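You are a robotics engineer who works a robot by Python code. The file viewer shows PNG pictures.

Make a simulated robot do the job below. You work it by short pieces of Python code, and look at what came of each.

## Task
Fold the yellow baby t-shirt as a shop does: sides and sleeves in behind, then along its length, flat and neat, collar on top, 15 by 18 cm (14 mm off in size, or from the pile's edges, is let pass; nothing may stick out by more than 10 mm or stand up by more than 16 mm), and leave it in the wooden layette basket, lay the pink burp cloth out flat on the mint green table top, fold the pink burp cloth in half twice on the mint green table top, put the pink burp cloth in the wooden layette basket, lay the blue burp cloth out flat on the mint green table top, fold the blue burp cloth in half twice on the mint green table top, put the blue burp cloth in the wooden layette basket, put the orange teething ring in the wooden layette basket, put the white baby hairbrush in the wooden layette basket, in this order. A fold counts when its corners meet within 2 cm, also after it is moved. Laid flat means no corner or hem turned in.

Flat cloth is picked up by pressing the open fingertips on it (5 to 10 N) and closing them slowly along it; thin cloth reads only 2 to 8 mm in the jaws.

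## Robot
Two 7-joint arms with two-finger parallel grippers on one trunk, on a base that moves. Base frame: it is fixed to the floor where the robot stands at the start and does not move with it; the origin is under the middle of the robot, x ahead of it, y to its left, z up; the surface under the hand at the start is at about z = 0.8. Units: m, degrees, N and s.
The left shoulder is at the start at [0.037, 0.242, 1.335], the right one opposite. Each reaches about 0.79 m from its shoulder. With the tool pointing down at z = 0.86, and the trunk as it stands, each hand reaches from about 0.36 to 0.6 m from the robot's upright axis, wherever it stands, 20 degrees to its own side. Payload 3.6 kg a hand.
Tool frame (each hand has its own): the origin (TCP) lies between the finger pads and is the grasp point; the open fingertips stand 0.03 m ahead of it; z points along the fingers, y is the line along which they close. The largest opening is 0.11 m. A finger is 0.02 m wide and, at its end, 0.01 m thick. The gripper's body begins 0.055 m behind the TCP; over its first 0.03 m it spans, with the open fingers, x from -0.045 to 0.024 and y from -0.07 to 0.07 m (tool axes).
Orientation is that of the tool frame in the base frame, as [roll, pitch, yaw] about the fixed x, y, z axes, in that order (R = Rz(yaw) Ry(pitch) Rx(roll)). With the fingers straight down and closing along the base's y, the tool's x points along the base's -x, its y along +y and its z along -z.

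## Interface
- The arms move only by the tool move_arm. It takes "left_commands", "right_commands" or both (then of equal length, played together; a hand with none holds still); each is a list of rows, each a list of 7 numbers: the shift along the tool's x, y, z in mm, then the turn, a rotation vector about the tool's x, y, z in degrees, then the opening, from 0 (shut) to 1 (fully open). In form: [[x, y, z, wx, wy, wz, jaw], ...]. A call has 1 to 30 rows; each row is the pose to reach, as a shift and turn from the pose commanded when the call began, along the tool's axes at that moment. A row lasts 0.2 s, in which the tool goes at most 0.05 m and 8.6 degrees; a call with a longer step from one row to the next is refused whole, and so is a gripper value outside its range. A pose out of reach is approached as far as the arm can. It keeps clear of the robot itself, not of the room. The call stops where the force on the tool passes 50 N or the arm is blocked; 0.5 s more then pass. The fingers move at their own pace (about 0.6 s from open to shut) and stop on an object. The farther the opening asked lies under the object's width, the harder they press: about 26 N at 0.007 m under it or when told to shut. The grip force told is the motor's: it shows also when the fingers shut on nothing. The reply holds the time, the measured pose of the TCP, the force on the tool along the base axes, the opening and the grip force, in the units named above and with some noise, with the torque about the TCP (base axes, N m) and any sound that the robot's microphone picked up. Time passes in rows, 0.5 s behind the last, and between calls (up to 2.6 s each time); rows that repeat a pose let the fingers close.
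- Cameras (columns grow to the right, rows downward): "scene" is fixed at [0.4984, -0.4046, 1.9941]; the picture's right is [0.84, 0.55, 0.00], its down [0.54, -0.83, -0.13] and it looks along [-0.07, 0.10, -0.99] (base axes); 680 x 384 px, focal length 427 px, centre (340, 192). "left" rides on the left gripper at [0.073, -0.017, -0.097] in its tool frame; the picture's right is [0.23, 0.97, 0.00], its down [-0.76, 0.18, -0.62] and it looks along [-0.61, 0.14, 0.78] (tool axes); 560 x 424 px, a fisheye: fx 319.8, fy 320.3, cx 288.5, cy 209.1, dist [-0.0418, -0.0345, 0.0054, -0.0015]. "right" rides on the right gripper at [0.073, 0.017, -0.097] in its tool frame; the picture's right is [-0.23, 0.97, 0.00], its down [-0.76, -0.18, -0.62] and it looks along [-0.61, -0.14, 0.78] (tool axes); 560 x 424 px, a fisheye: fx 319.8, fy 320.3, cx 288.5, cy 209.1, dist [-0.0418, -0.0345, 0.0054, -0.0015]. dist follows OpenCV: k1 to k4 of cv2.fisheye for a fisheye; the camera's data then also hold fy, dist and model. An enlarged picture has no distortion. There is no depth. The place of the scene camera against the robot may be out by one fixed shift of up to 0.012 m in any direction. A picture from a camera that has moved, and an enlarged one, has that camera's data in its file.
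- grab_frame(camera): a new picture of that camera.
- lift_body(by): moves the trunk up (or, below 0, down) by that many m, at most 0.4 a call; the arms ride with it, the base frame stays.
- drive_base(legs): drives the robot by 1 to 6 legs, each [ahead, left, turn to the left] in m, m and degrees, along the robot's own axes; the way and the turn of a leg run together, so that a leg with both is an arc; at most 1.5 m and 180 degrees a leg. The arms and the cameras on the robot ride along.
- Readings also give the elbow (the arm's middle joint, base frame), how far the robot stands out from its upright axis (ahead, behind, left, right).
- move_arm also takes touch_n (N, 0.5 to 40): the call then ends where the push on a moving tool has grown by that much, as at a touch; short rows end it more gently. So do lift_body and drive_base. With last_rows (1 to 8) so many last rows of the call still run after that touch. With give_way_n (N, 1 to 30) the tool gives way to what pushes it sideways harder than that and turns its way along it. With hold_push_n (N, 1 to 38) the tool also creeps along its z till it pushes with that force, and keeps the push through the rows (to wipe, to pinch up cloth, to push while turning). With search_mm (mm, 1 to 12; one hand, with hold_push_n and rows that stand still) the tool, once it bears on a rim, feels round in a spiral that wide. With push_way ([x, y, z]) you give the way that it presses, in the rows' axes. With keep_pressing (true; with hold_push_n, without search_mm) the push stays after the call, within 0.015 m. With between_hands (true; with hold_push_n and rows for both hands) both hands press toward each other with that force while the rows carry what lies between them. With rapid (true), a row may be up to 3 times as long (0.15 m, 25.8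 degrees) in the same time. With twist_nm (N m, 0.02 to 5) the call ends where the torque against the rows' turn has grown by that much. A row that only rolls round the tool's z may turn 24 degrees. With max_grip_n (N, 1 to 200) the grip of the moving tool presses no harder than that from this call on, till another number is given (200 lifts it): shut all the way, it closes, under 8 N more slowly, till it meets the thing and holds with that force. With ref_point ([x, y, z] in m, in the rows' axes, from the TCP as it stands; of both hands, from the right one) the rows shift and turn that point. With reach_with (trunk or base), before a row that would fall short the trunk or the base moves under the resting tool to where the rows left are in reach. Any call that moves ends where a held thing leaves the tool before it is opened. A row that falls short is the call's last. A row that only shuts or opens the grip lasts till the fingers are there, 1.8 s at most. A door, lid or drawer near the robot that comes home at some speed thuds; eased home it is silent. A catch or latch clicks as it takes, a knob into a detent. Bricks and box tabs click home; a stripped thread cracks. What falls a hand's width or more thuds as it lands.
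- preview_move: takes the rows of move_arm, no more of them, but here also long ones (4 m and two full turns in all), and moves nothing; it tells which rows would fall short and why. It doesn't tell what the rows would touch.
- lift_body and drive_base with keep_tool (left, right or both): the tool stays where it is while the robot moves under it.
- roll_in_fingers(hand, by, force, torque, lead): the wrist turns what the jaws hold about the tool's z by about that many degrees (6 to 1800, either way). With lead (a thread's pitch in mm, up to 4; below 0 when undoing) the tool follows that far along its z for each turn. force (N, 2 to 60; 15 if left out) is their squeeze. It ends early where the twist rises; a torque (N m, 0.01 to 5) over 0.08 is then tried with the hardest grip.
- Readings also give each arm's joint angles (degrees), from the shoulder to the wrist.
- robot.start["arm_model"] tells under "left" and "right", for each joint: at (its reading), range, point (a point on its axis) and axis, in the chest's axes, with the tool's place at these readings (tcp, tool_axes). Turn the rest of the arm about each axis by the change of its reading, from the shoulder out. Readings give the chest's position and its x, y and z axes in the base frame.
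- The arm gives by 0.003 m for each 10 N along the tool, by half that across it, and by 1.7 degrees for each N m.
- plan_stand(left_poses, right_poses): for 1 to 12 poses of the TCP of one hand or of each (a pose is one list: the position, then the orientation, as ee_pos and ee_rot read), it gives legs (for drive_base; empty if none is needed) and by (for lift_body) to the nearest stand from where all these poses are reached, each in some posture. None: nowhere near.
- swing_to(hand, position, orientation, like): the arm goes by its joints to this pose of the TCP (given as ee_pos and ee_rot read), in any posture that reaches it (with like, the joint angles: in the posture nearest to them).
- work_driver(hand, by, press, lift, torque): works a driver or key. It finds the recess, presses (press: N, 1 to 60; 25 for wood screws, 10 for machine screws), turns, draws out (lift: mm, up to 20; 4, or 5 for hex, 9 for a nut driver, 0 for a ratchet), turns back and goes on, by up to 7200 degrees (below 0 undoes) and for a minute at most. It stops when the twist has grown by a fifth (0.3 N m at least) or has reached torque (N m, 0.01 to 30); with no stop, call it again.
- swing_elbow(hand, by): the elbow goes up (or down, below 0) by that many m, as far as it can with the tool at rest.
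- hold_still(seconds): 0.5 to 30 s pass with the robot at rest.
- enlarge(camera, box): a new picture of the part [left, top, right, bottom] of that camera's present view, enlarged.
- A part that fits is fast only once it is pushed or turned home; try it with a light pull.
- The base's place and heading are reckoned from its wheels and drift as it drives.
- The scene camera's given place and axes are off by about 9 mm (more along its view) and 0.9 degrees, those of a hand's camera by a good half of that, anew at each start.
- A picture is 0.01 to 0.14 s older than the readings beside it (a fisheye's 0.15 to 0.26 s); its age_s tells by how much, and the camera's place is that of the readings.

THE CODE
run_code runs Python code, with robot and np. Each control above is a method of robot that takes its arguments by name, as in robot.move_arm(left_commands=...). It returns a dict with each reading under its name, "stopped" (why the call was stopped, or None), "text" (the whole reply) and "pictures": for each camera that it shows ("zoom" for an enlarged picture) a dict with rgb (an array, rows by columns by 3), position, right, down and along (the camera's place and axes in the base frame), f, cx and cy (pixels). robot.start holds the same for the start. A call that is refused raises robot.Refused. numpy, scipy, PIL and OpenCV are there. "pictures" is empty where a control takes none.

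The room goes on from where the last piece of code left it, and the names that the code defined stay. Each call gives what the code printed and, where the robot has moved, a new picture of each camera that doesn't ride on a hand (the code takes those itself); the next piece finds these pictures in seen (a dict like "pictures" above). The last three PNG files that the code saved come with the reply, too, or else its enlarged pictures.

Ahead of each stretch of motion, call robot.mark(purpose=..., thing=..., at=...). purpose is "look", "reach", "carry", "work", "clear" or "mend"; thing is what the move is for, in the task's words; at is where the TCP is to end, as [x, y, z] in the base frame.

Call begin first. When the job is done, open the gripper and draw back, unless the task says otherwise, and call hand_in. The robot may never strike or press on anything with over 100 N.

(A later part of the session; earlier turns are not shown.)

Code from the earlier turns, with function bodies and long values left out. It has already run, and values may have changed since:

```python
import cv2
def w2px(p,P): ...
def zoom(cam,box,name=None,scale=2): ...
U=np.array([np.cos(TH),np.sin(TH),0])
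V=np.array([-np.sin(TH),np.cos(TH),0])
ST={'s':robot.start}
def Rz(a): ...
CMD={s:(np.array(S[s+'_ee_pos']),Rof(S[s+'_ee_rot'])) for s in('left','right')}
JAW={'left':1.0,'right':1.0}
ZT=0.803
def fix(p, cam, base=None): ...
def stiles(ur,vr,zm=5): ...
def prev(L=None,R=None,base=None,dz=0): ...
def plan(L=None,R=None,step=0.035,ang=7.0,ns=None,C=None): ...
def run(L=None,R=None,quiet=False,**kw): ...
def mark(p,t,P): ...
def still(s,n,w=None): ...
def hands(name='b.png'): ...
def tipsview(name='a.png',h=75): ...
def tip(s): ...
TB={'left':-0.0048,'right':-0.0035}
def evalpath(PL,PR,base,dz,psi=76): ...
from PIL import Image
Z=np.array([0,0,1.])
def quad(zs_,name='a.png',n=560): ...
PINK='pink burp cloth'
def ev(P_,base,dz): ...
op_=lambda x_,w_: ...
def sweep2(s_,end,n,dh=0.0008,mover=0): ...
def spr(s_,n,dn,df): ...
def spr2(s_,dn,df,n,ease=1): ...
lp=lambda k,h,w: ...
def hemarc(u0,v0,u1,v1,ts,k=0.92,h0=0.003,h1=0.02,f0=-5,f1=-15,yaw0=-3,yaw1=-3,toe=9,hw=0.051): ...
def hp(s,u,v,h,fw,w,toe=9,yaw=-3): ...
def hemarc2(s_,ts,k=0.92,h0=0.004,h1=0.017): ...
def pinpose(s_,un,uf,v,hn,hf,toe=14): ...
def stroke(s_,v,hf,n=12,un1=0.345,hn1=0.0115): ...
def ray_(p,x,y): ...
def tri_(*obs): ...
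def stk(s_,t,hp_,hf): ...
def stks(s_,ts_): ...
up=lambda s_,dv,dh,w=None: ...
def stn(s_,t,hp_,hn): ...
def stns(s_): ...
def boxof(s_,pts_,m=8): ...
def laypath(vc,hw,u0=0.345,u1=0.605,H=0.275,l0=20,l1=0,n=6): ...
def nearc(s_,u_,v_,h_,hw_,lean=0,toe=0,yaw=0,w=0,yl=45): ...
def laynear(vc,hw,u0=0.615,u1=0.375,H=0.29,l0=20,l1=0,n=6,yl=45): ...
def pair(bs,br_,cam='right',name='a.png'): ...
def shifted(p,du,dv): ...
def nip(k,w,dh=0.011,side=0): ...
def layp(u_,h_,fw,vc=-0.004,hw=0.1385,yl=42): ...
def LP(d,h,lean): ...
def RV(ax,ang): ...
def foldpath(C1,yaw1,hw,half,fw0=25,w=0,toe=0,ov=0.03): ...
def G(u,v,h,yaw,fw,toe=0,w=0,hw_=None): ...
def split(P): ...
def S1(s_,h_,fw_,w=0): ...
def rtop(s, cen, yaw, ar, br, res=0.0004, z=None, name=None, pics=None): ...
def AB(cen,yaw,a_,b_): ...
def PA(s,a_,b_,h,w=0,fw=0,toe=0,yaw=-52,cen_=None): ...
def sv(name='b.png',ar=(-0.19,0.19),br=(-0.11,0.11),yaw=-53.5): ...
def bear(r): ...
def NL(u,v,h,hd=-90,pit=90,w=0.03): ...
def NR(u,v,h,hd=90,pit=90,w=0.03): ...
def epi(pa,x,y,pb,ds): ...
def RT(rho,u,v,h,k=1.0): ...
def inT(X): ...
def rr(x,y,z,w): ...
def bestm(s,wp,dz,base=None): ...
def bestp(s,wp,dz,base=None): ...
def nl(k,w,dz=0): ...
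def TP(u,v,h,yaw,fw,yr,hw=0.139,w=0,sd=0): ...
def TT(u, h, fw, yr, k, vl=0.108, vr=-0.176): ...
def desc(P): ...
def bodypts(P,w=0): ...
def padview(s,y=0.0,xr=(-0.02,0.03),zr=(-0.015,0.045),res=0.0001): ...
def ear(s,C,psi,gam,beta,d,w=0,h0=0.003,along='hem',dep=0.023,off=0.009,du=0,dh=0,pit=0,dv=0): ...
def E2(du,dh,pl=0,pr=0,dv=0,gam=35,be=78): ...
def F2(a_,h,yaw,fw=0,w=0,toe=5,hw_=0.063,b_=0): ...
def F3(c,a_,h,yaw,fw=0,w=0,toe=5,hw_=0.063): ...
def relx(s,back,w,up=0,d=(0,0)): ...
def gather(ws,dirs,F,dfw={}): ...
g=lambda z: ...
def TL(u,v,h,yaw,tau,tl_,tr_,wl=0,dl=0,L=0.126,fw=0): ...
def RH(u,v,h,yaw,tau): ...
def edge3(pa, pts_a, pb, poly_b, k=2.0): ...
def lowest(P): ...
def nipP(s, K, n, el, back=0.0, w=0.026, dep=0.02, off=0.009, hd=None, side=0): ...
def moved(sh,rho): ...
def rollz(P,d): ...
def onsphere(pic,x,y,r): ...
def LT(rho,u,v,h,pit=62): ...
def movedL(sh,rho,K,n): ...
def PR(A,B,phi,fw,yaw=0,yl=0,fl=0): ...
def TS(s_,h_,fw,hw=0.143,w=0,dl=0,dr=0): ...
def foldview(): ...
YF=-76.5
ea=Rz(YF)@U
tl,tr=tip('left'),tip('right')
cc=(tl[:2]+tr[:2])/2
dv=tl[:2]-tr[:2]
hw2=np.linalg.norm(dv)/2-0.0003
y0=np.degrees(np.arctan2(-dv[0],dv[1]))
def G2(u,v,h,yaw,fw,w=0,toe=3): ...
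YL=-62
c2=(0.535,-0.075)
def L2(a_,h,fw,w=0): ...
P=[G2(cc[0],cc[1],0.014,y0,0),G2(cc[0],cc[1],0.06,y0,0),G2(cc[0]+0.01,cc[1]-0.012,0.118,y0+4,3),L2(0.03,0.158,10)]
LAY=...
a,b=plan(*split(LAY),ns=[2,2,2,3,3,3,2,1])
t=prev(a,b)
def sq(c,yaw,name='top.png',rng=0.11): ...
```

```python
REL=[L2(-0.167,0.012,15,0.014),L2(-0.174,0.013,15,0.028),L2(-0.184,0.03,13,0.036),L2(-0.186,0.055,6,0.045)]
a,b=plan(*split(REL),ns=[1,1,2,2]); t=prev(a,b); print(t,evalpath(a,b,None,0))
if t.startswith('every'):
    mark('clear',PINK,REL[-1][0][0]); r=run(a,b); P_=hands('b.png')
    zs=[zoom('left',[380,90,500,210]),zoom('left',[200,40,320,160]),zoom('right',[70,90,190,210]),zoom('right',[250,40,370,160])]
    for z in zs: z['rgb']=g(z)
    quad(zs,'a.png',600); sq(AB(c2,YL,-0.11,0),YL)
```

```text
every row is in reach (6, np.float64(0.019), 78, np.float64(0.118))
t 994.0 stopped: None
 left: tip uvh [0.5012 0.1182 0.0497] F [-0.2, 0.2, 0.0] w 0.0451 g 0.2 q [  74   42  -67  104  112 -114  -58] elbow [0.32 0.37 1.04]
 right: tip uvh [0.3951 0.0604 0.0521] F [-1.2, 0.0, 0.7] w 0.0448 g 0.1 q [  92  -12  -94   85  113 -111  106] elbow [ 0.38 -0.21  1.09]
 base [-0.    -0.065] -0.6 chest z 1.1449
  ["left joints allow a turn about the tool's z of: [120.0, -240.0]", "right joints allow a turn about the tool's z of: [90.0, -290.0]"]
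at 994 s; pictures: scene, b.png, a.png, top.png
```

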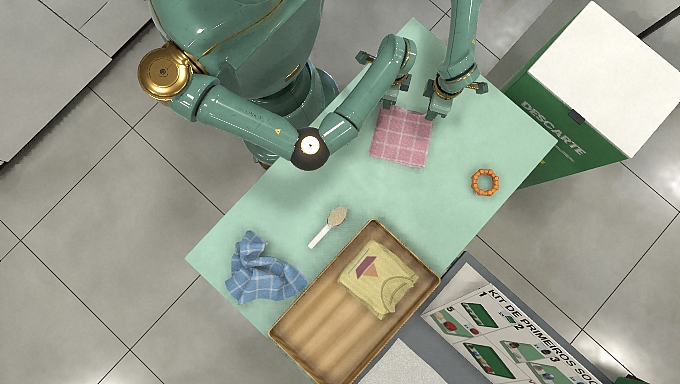

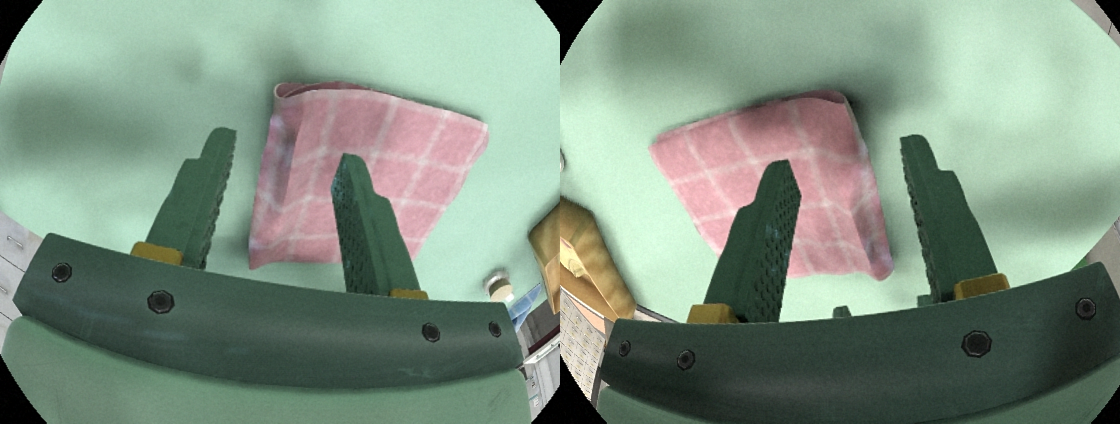

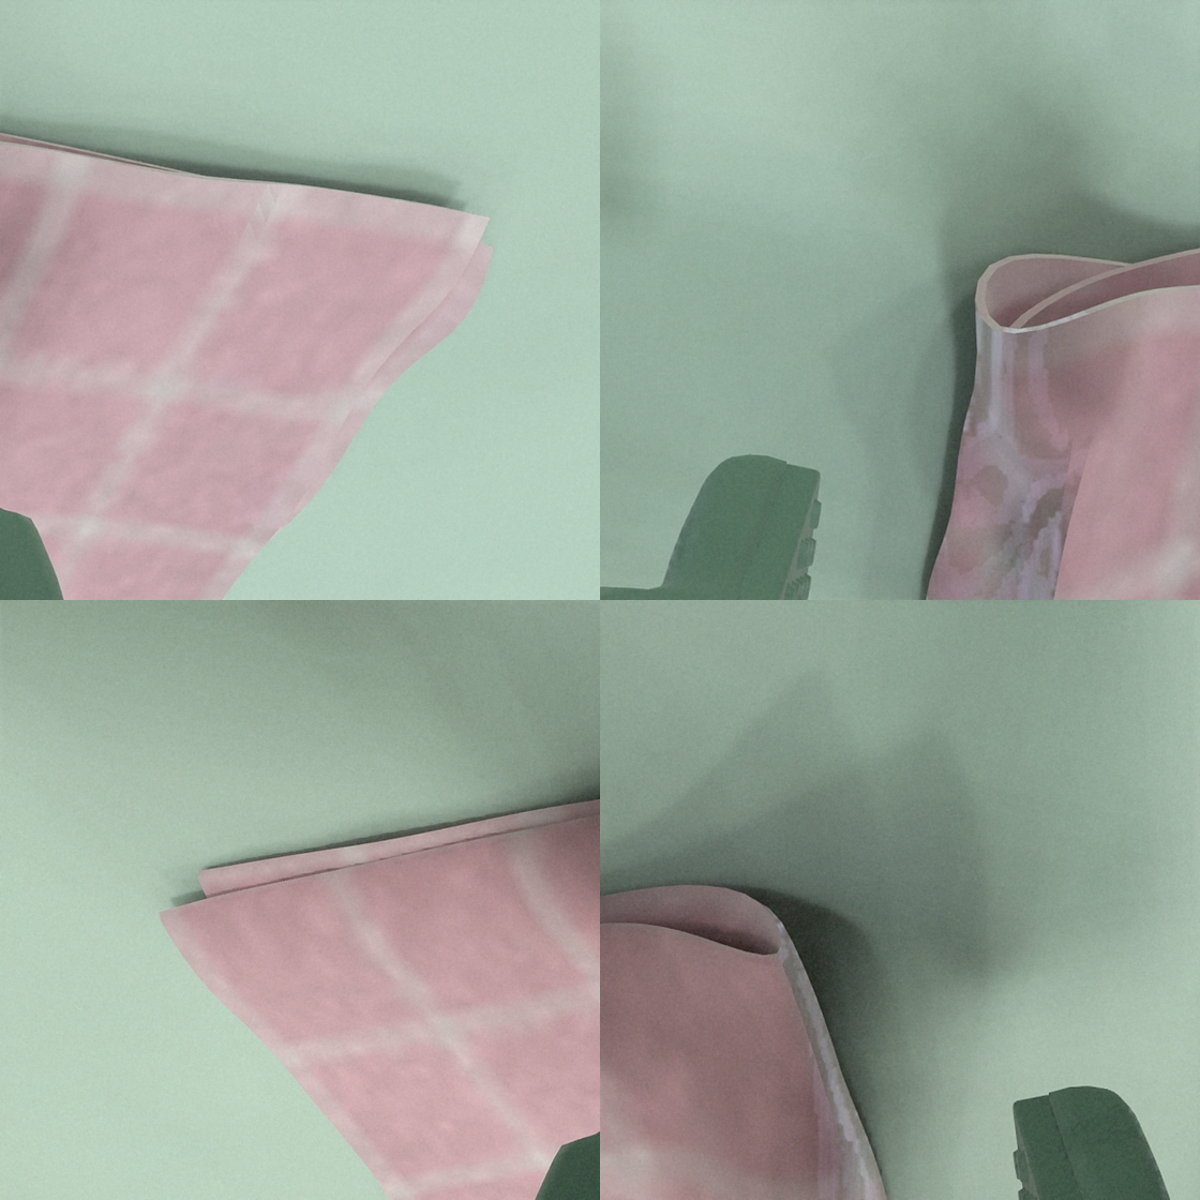

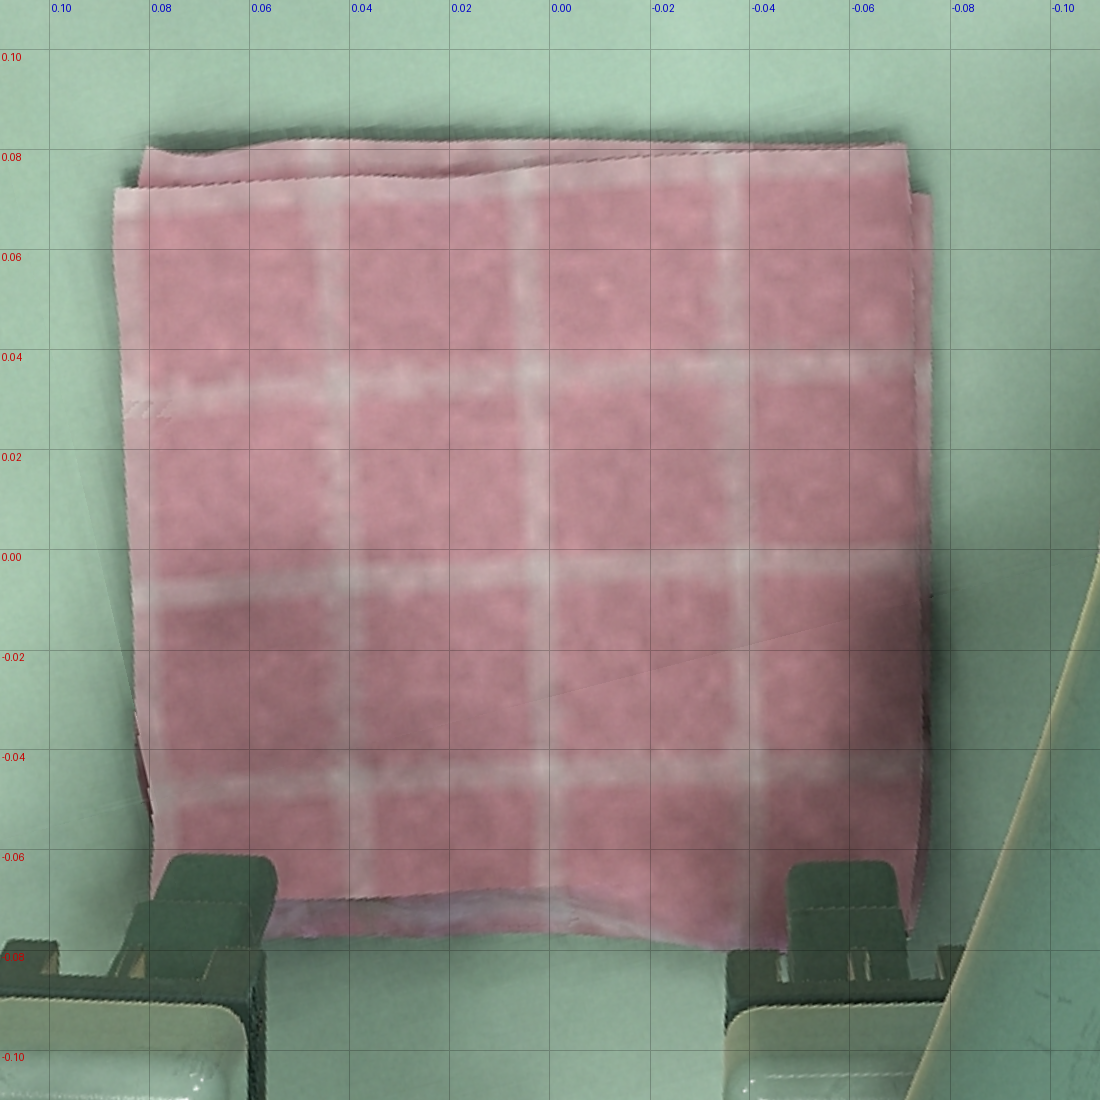

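```python
cen=tuple(AB(c2,YL,-0.11,0)); print(cen)
P_={s:robot.grab_frame(camera=s)['pictures'][s] for s in('left','right')}
A_=rtop('left',cen,YL,(-0.11,0.10),(0.02,0.11),0.00025,z=ZT+0.003); B_=rtop('right',cen,YL,(-0.11,0.10),(-0.11,-0.02),0.00025,z=ZT+0.004)
Image.fromarray(np.hstack([A_,B_])).save('a.png')
zA=fix(zoom('left',[400,70,520,190]),'left',P_['left']); Image.fromarray(g(zA)).resize((840,840),Image.LANCZOS).save('b.png')
```

```text
(np.float64(0.48335812809355205), np.float64(0.022124235214481966))
at 994 s; pictures: a.png, b.png
```

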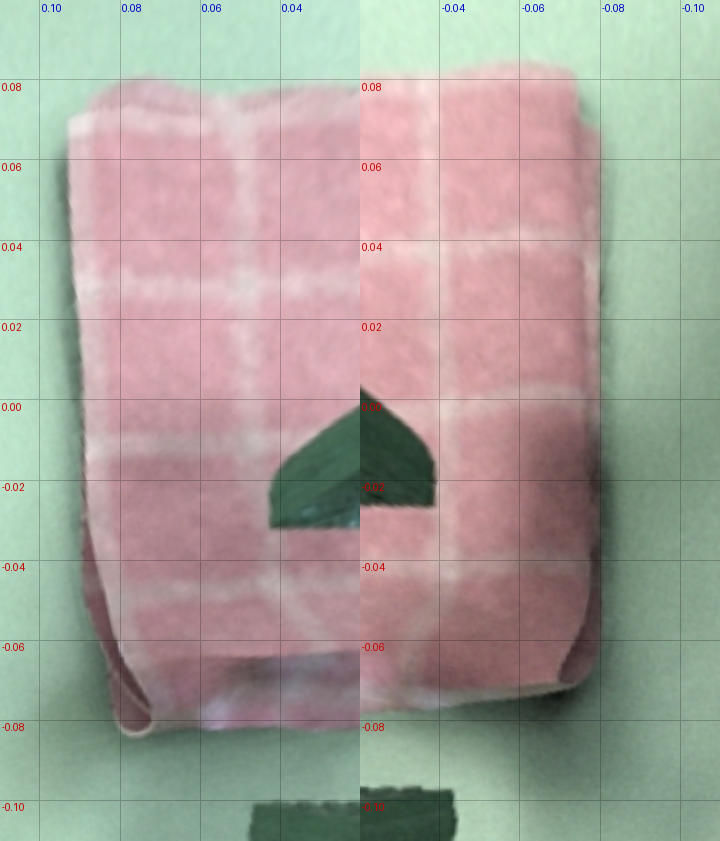

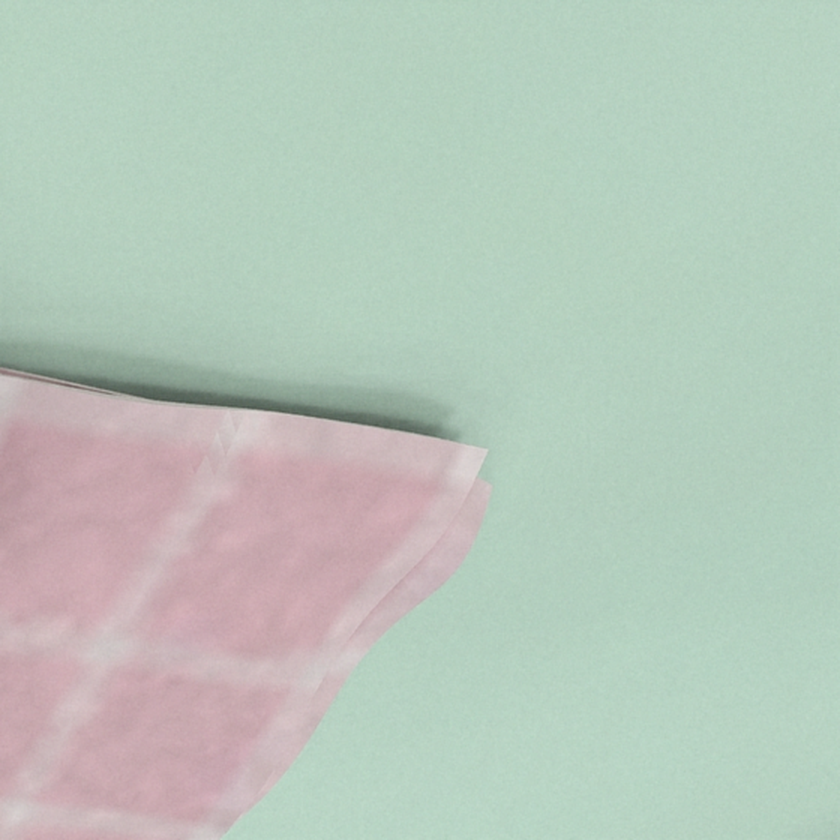

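```python
ea=Rz(YL)@U; eb=Rz(YL)@V
NP=lambda h:[PA('left',-0.071,0.059,h,0.04,fw=4,toe=3,yaw=YL),PA('right',-0.066,-0.059,h,0.04,fw=4,toe=3,yaw=YL)]
a,b=plan(*split([NP(0.03),NP(0.012)]),ns=[2,2]); t=prev(a,b); print(t,evalpath(a,b,None,0))
mark('reach',PINK,NP(0.003)[0][0]); r=run(a,b)
bl=robot.grab_frame(camera='left')['pictures']['left']; zB=fix(zoom('left',[390,70,530,210]),'left',bl)
def ortho(pic,c,yaw,ar,br,res,z):
    e=np.array([np.cos(np.radians(yaw)),np.sin(np.radians(yaw))]); f=np.array([-e[1],e[0]])
    A,B=np.meshgrid(np.arange(ar[1],ar[0],-res),np.arange(br[1],br[0],-res),indexing='ij')
    X=(c[0]+A*e[0]+B*f[0])[...,None]*U+(c[1]+A*e[1]+B*f[1])[...,None]*V+z*Z; uv=w2px(pic,X).astype(np.float32)
    return cv2.remap(pic['rgb'],uv[...,0],uv[...,1],cv2.INTER_LINEAR)
def sweep(p1,p2,c,yaw,ar,br,hs,res=0.0003,win=50):
    S=[]
    for h in hs:
        I=[cv2.GaussianBlur(ortho(p,c,yaw,ar,br,res,ZT+TB['left']+h)[...,1].astype(np.float32),(0,0),2) for p in(p1,p2)]
        I=[x-cv2.GaussianBlur(x,(0,0),12) for x in I]; f=lambda x:cv2.boxFilter(x,-1,(win,win)); S.append(f(I[0]*I[1])/np.sqrt(f(I[0]**2)*f(I[1]**2)+1e-6))
    S=np.array(S); return np.array(hs)[S.argmax(0)],S.max(0)
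H,Cc=sweep(zA,zB,cen,YL,(0.0,0.085),(0.03,0.10),np.arange(-0.004,0.024,0.001))
print(np.round(H[10::30,10::30]*1000).astype(int)); print(np.round(Cc[10::30,10::30],1))
Image.fromarray(g(zB)).resize((840,840),Image.LANCZOS).save('b.png'); tipsview('a.png',90)
```

```text
every row is in reach (12, np.float64(0.017), 84, np.float64(0.121))
t 995.4 stopped: None
 left: tip uvh [0.5015 0.1112 0.0071] F [-0.1, 0.1, 0.2] w 0.0391 g 0.1 q [  70   40  -68  100  106 -111  -61] elbow [0.32 0.35 1.02]
 right: tip uvh [0.3998 0.0528 0.008 ] F [-1.4, 0.1, 0.8] w 0.0418 g 0.1 q [  86  -10  -96   84  106 -107  101] elbow [ 0.38 -0.23  1.06]
 base [-0.    -0.065] -0.6 chest z 1.1449
  ["left joints allow a turn about the tool's z of: [130.0, -240.0]", "right joints allow a turn about the tool's z of: [90.0, -280.0]"]
[[-4 15 17 17 15 13 16 10]
 [17 22 23 23 19 18 14 17]
 [20 22 23 21 20 20 14  6]
 [21 22 22 21 20 21 14 13]
 [21 23 22 22 21 21 15  7]
 [21 23 22 22 20 20 17 16]
 [20 21 22 21 19 19 18 17]
 [20 21 22 21 20 19 21 16]
 [20 21 22 22 20  1 23 16]
 [18 19 20 19 21 -4 -4  7]]
[[ 0.8  0.8  0.9  0.8  0.7  0.8  0.5  0. ]
 [ 0.9  0.9  1.   0.9  1.   0.9  0.3 -0. ]
 [ 0.9  0.9  1.   0.9  0.9  1.   0.3  0.5]
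 [ 0.9  1.   1.   1.   1.   1.   0.6  0.7]
 [ 1.   1.   1.   1.   1.   1.   0.8  0.6]
 [ 1.   1.   0.9  0.9  1.   1.   0.9  0.8]
 [ 1.   1.   1.   1.   1.   1.   1.   0.9]
 [ 1.   1.   1.   1.   1.   0.9  0.6  0.3]
 [ 1.   1.   1.   1.   0.9  0.3  0.1  0.1]
 [ 1.   1.   0.9  0.9  0.8  0.4  0.4  0.2]]
at 995 s; pictures: scene, b.png, a.png
```

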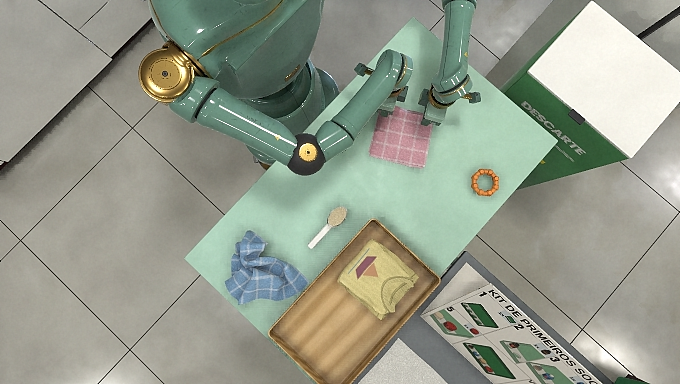

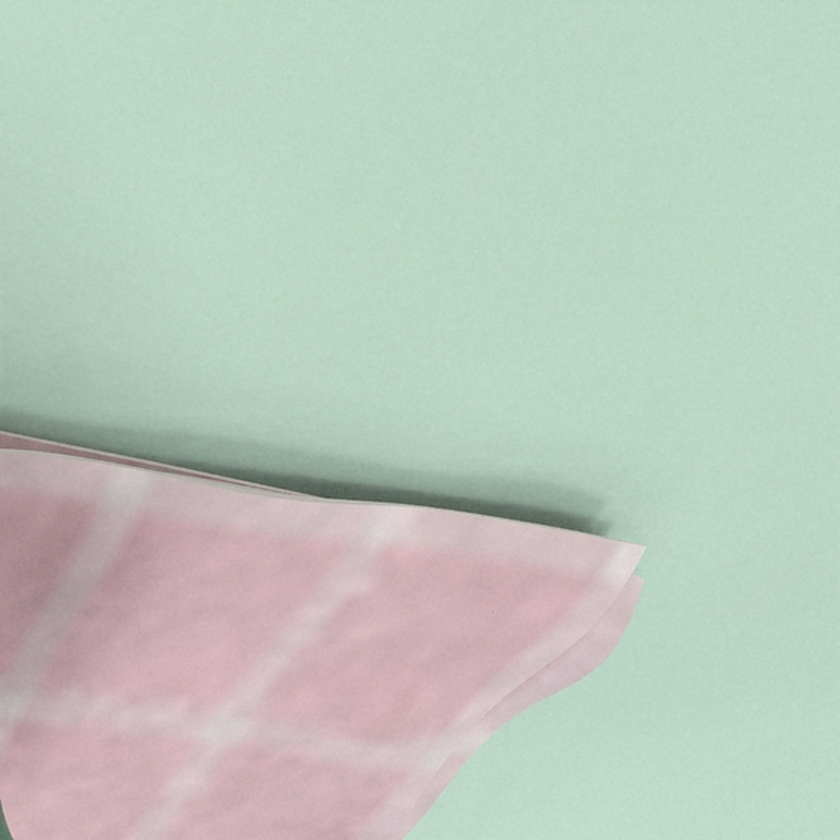

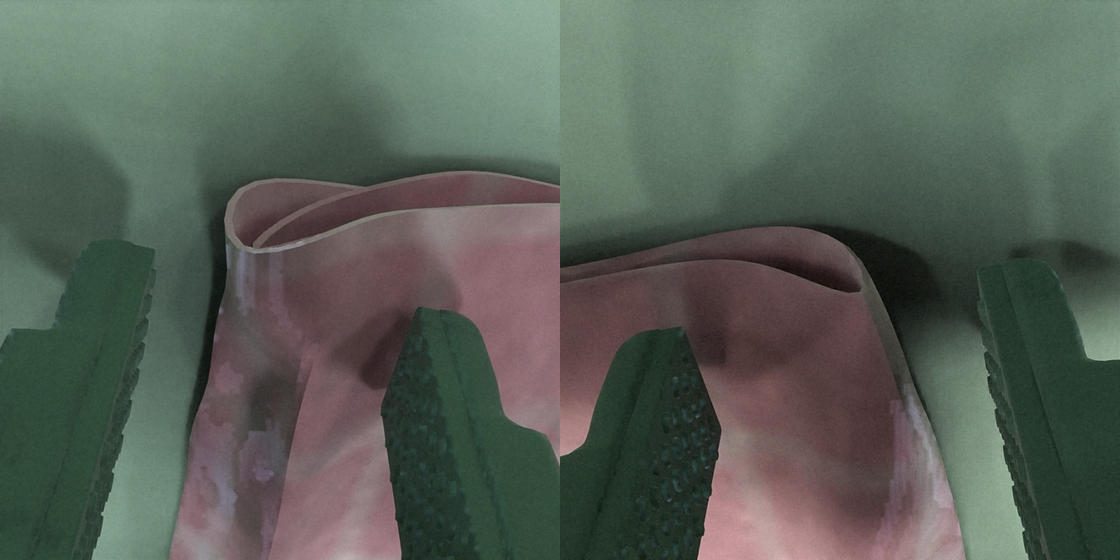

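```python
tq0={s:np.array(ST['s'][s+'_ft_torque']) for s in('left','right')}
a,b=plan(*split([NP(0.005)]),ns=[1]); run(a,b,quiet=True)
mark('work',PINK,CMD['left'][0]+0.018*ea)
r=run(still('left',4),still('right',4),hold_push_n=6); bear(r)
JAW['left']=JAW['right']=0.04/0.11
r=gather([0.035,0.03,0.025,0.02,0.016],{'left':ea,'right':ea},6); tipsview('a.png',90); sq(cen,YL)
```

```text
t 997.2 stopped: None
 left: tip uvh [ 0.5028  0.1123 -0.0026] F [-0.8, 0.5, 4.9] w 0.0391 g 0.0 q [  69   39  -68   99  105 -110  -61] elbow [0.32 0.35 1.01]
 right: tip uvh [ 0.4004  0.0532 -0.0023] F [-1.2, 0.1, 1.5] w 0.0418 g 0.2 q [  84  -10  -96   83  103 -105  100] elbow [ 0.38 -0.23  1.05]
 base [-0.    -0.065] -0.6 chest z 1.145
  ["left joints allow a turn about the tool's z of: [110.0, -240.0]", "right joints allow a turn about the tool's z of: [90.0, -270.0]"]
left load at a=0.0167 of +-0.022
right load at a=0.0390 of +-0.023
t 998.8 stopped: None
 left: tip uvh [ 0.5076  0.1023 -0.0023] F [-0.9, 0.6, 6.4] w 0.0155 g 2.9 q [  69   37  -68   98  104 -110  -61] elbow [0.32 0.34 1.01]
 right: tip uvh [ 0.4061  0.0422 -0.0024] F [-1.7, 0.8, 6.2] w 0.0155 g 0.0 q [  85   -8  -96   85  103 -105   99] elbow [ 0.38 -0.24  1.05]
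 base [-0.    -0.065] -0.6 chest z 1.1448
  ["left joints allow a turn about the tool's z of: [110.0, -240.0]", "right joints allow a turn about the tool's z of: [90.0, -270.0]"]
at 999 s; pictures: scene, a.png, top.png
```

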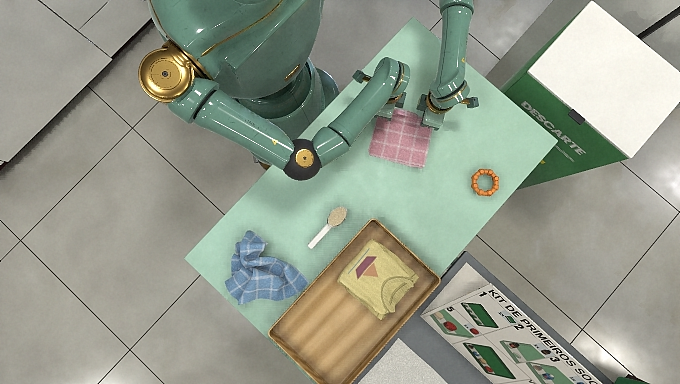

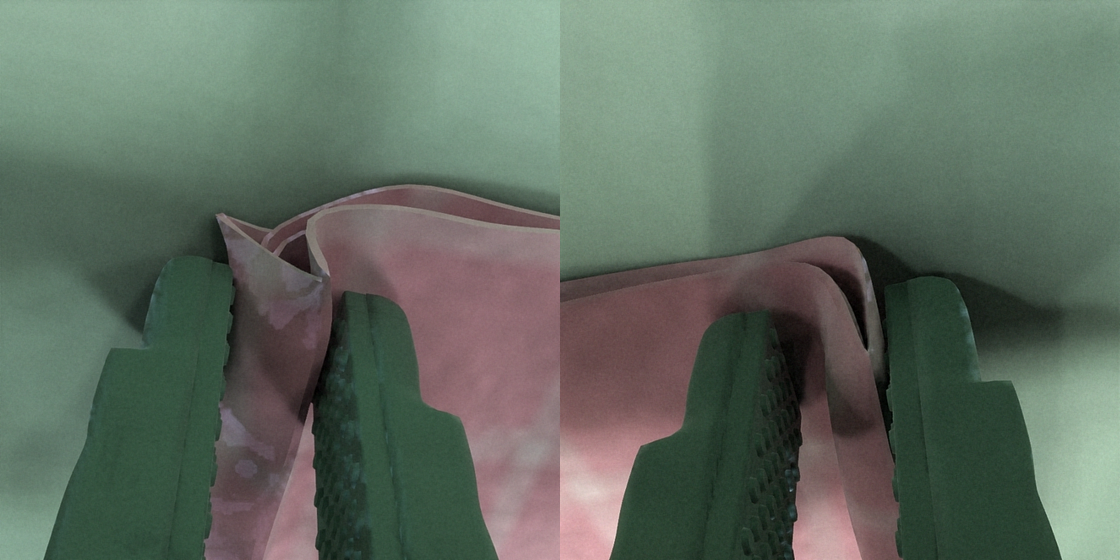

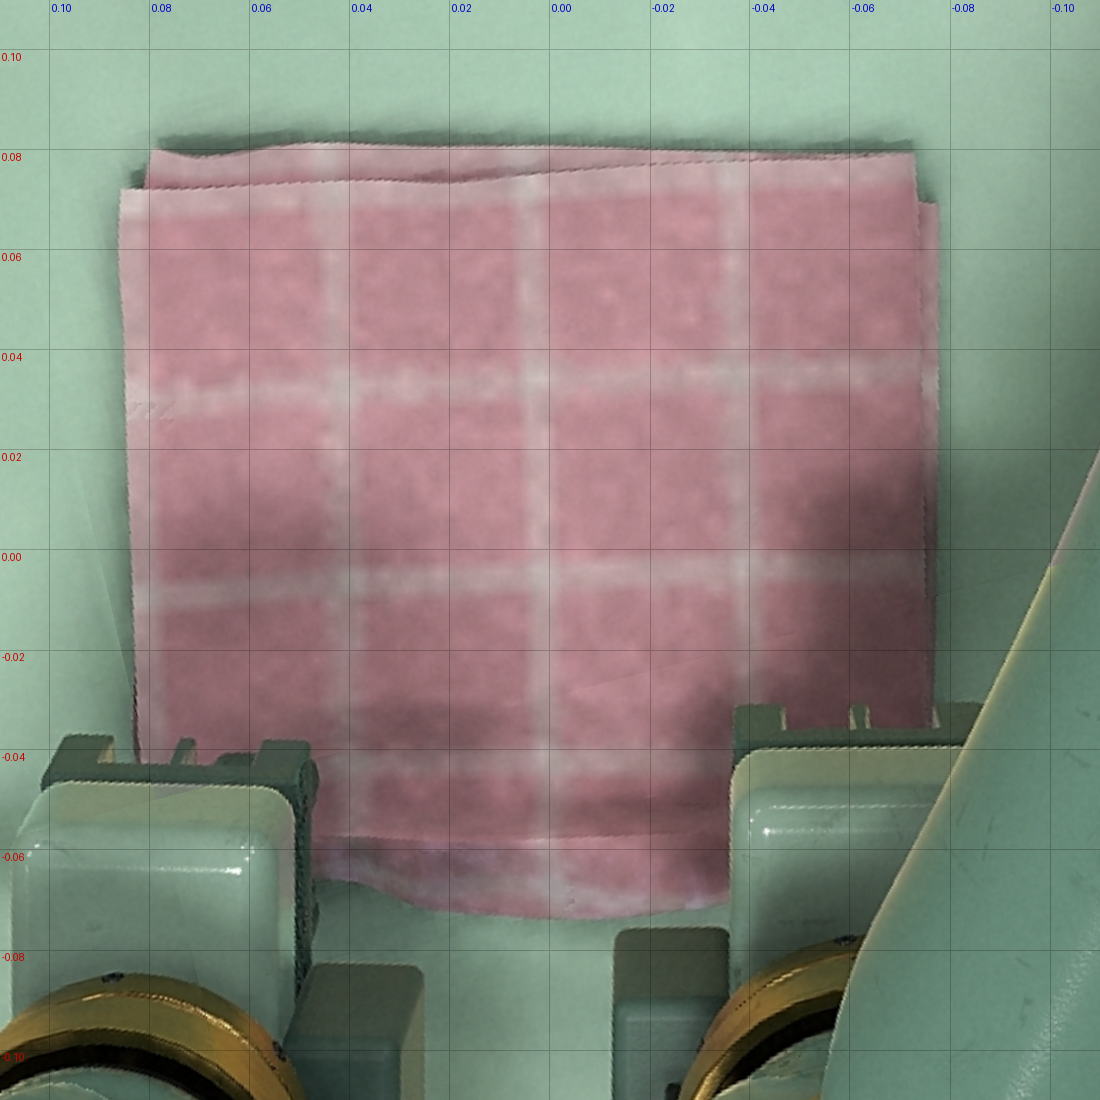

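```python
JAW['left']=JAW['right']=0.0155/0.11
r=gather([0.012,0.0,0.0],{'left':ea,'right':ea},5); tipsview('a.png',60)
```

```text
t 1000.5 stopped: None
 left: tip uvh [ 0.5104  0.0976 -0.0018] F [-1.3, 0.5, 5.7] w 0.0038 g 25.8 q [  70   36  -69   96  104 -110  -61] elbow [0.33 0.34 1.01]
 right: tip uvh [ 0.4087  0.0371 -0.0019] F [-0.2, 0.7, 3.6] w 0.0044 g 25.4 q [  85   -7  -96   86  103 -105   99] elbow [ 0.38 -0.24  1.05]
 base [-0.    -0.065] -0.6 chest z 1.1447
  ["left joints allow a turn about the tool's z of: [110.0, -240.0]", "right joints allow a turn about the tool's z of: [80.0, -270.0]"]
at 1000 s; pictures: scene, a.png
```

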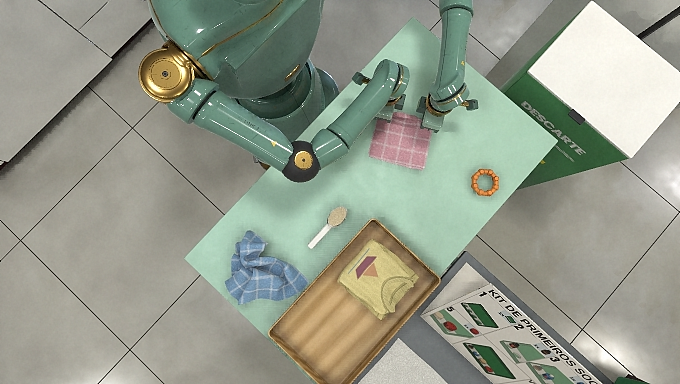

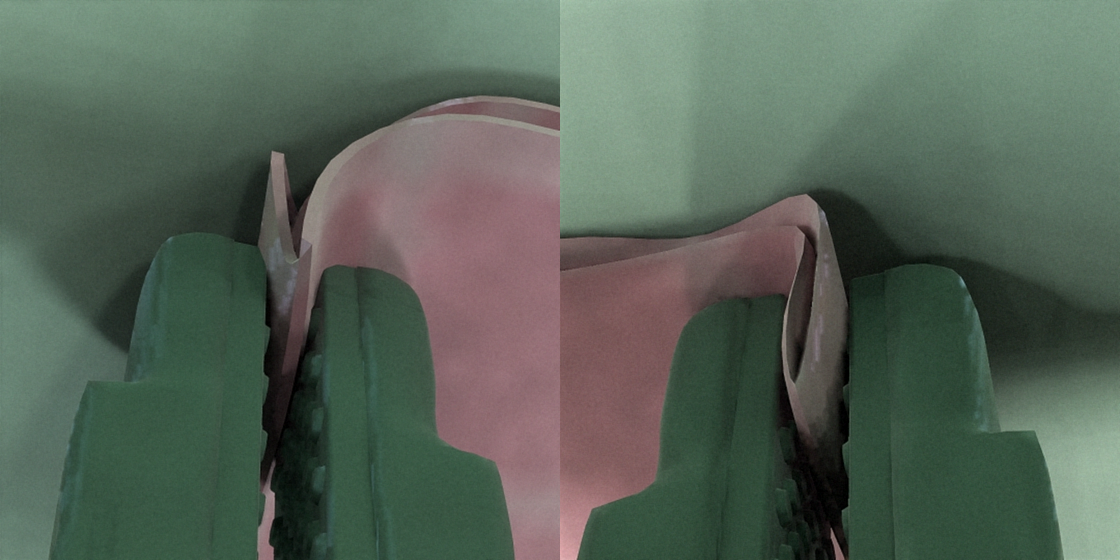

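```python
tl,tr=tip('left'),tip('right'); cc=(tl[:2]+tr[:2])/2; dv=tl[:2]-tr[:2]; hw2=np.linalg.norm(dv)/2-0.0003; y0=np.degrees(np.arctan2(-dv[0],dv[1])); print(cc,hw2,y0)
def L3(a_,h,fw,yaw=None,w=0): q=AB(cc,YL,a_,0); return G2(q[0],q[1],h,y0 if yaw is None else yaw,fw,w)
a,b=plan(*split([L3(0.001,0.02,6),L3(0.018,0.06,10)]),ns=[2,3]); t=prev(a,b); print(t,evalpath(a,b,None,0))
mark('carry',PINK,a[-1][0]); r=run(a,b)
zs=[zoom('left',[240,50,440,250]),zoom('right',[140,50,340,250])]
for z in zs: z['rgb']=g(z)
quad(zs,'a.png',750)
```

```text
[0.4596 0.0673] 0.058872656480616146 -59.23402772048654
every row is in reach (15, np.float64(0.017), 86, np.float64(0.127))
t 1001.9 stopped: None
 left: tip uvh [0.5191 0.081  0.0538] F [0.0, 0.1, 0.0] w 0.0037 g 26.3 q [  74   38  -66  101  109 -110  -56] elbow [0.33 0.34 1.03]
 right: tip uvh [0.4179 0.0211 0.0546] F [-1.3, 0.5, 0.6] w 0.0043 g 25.6 q [  95   -8  -96   88  114 -113  102] elbow [ 0.39 -0.24  1.11]
 base [-0.    -0.065] -0.6 chest z 1.1448
  ["left joints allow a turn about the tool's z of: [120.0, -240.0]", "right joints allow a turn about the tool's z of: [90.0, -290.0]"]
at 1002 s; pictures: scene, a.png
```

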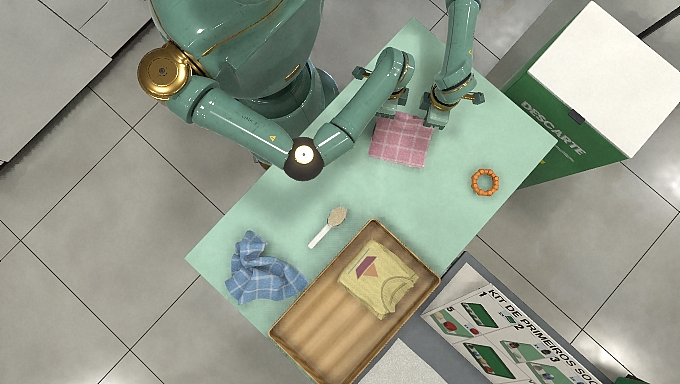

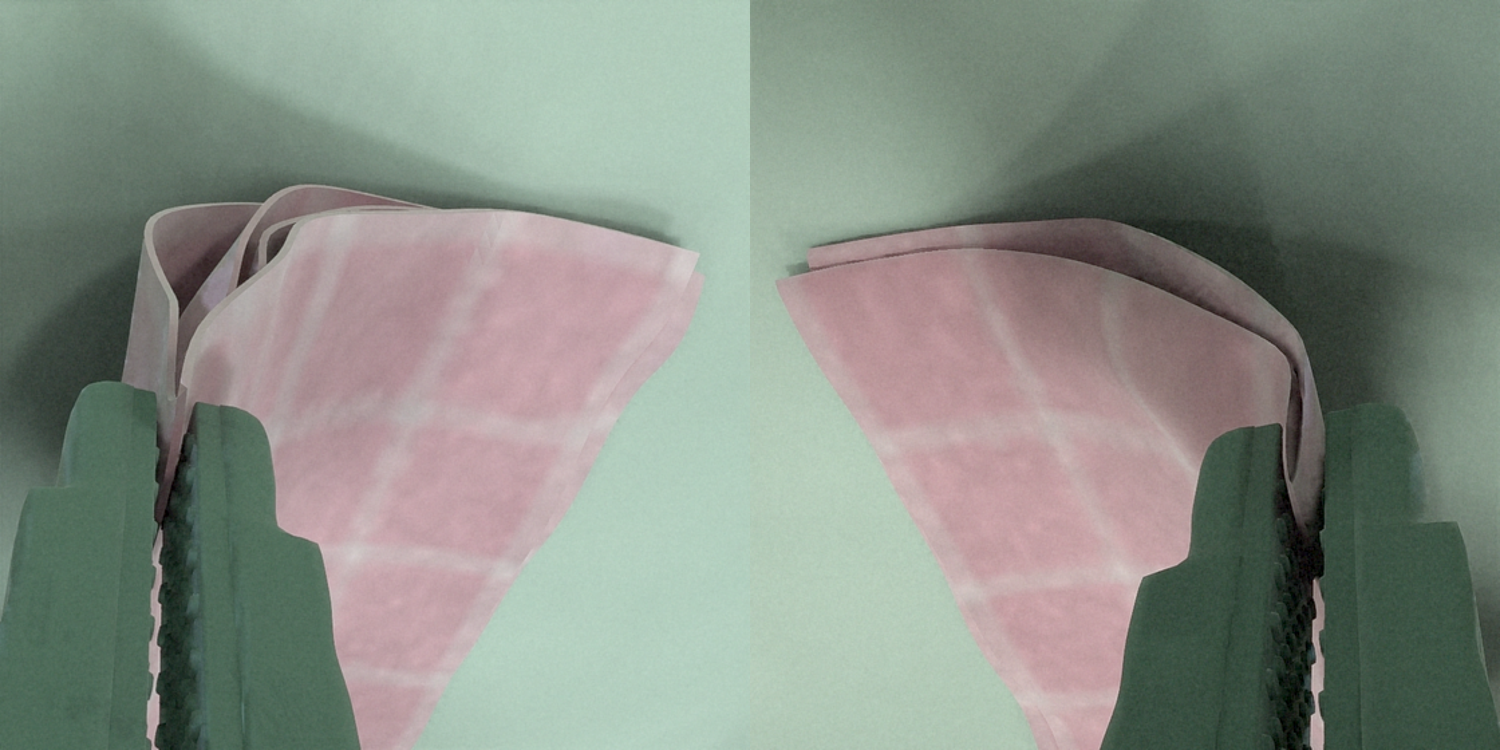

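```python
a,b=plan(*split([L3(0.002,0.022,6),L3(-0.001,0.009,6)]),ns=[3,1])
pL,RL,_=a[-1]
a+= [(pL-ea*0.004,RL,0.014/0.11),(pL-ea*0.011,RL,0.03/0.11),(pL-ea*0.011,RL,0.03/0.11)]; b+=[b[-1]]*3
mark('mend',PINK,a[-1][0]); r=run(a,b)
zs=[zoom('left',[200,50,400,250]),zoom('right',[160,50,360,250])]
for z in zs: z['rgb']=g(z)
quad(zs,'a.png',750); sq(cen,YL)
```

```text
t 1003.6 stopped: None
 left: tip uvh [0.5044 0.1076 0.0035] F [0.2, 0.2, 0.2] w 0.0298 g 0.1 q [  69   40  -67  100  104 -108  -60] elbow [0.32 0.35 1.01]
 right: tip uvh [0.4091 0.0381 0.0059] F [-1.4, 0.2, 0.5] w 0.0043 g 26.1 q [  87   -8  -97   86  105 -106   98] elbow [ 0.38 -0.24  1.06]
 base [-0.    -0.065] -0.6 chest z 1.1449
  ["left joints allow a turn about the tool's z of: [110.0, -240.0]", "right joints allow a turn about the tool's z of: [80.0, -270.0]"]
at 1004 s; pictures: scene, a.png, top.png
```

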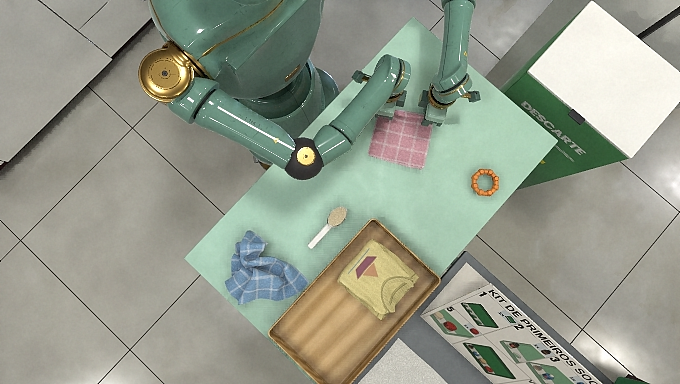

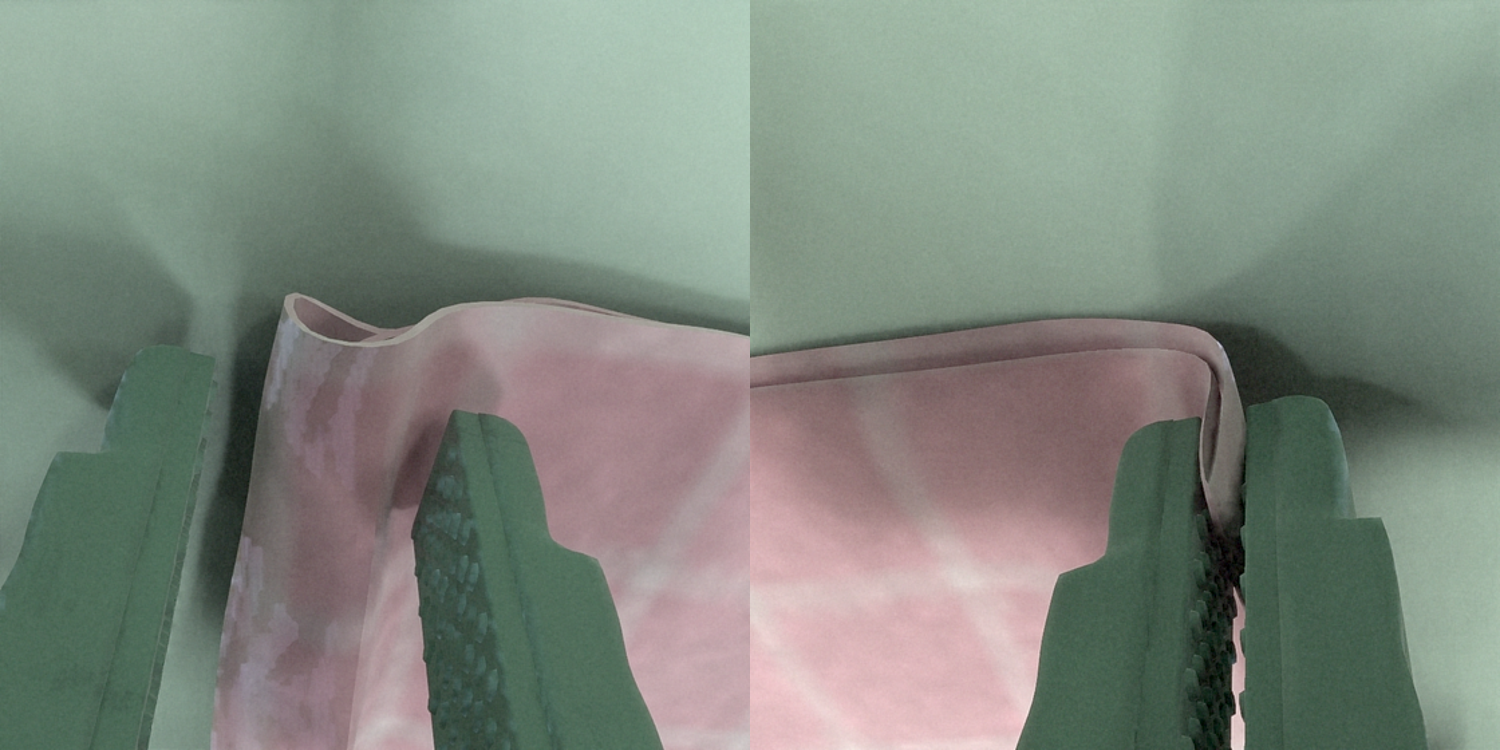

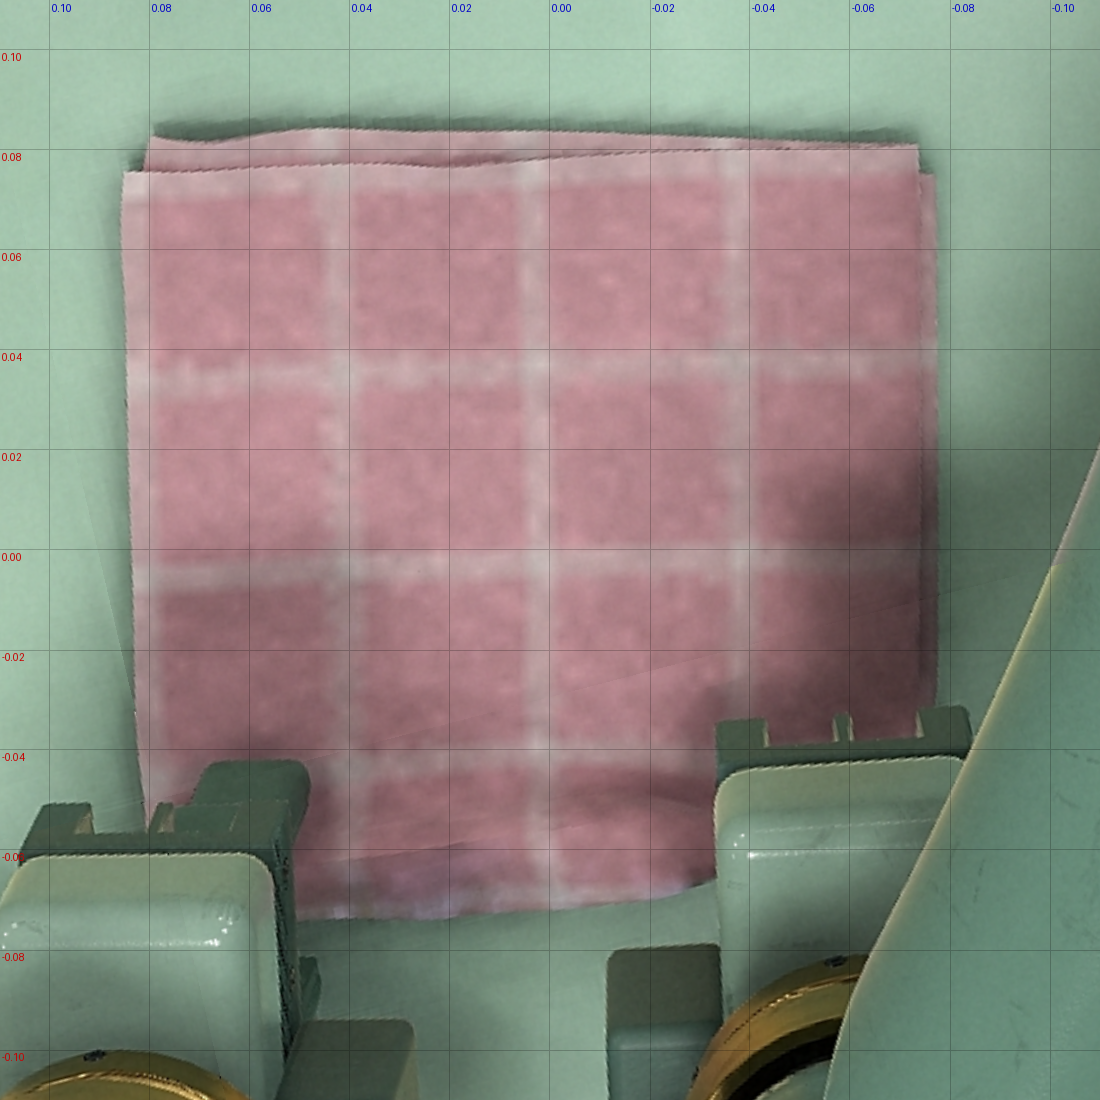

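```python
Pr=L3(0.004,0.04,8)[1]; Pl=PA('left',-0.069,0.057,0.022,0.036,fw=14,toe=3,yaw=YL)
a,b=plan([Pl],[Pr],ns=[4]); t=prev(a,b); print(t,evalpath(a,b,None,0))
r=run(a,b)
zs=[zoom('left',[200,50,400,250]),zoom('right',[160,50,360,250])]
for z in zs: z['rgb']=g(z)
quad(zs,'a.png',750)
```

```text
every row is in reach (15, np.float64(0.02), 86, np.float64(0.127))
t 1005.0 stopped: None
 left: tip uvh [0.501  0.1094 0.0174] F [0.1, 0.1, 0.1] w 0.0358 g 0.1 q [  65   45  -62  106  102 -100  -68] elbow [0.29 0.38 1.01]
 right: tip uvh [0.41   0.0339 0.0365] F [-1.4, 0.1, 0.3] w 0.0043 g 26.9 q [  91   -9  -96   87  111 -111  102] elbow [ 0.39 -0.23  1.09]
 base [-0.    -0.065] -0.6 chest z 1.1448
  ["left joints allow a turn about the tool's z of: [110.0, -240.0]", "right joints allow a turn about the tool's z of: [90.0, -290.0]"]
at 1005 s; pictures: scene, a.png
```

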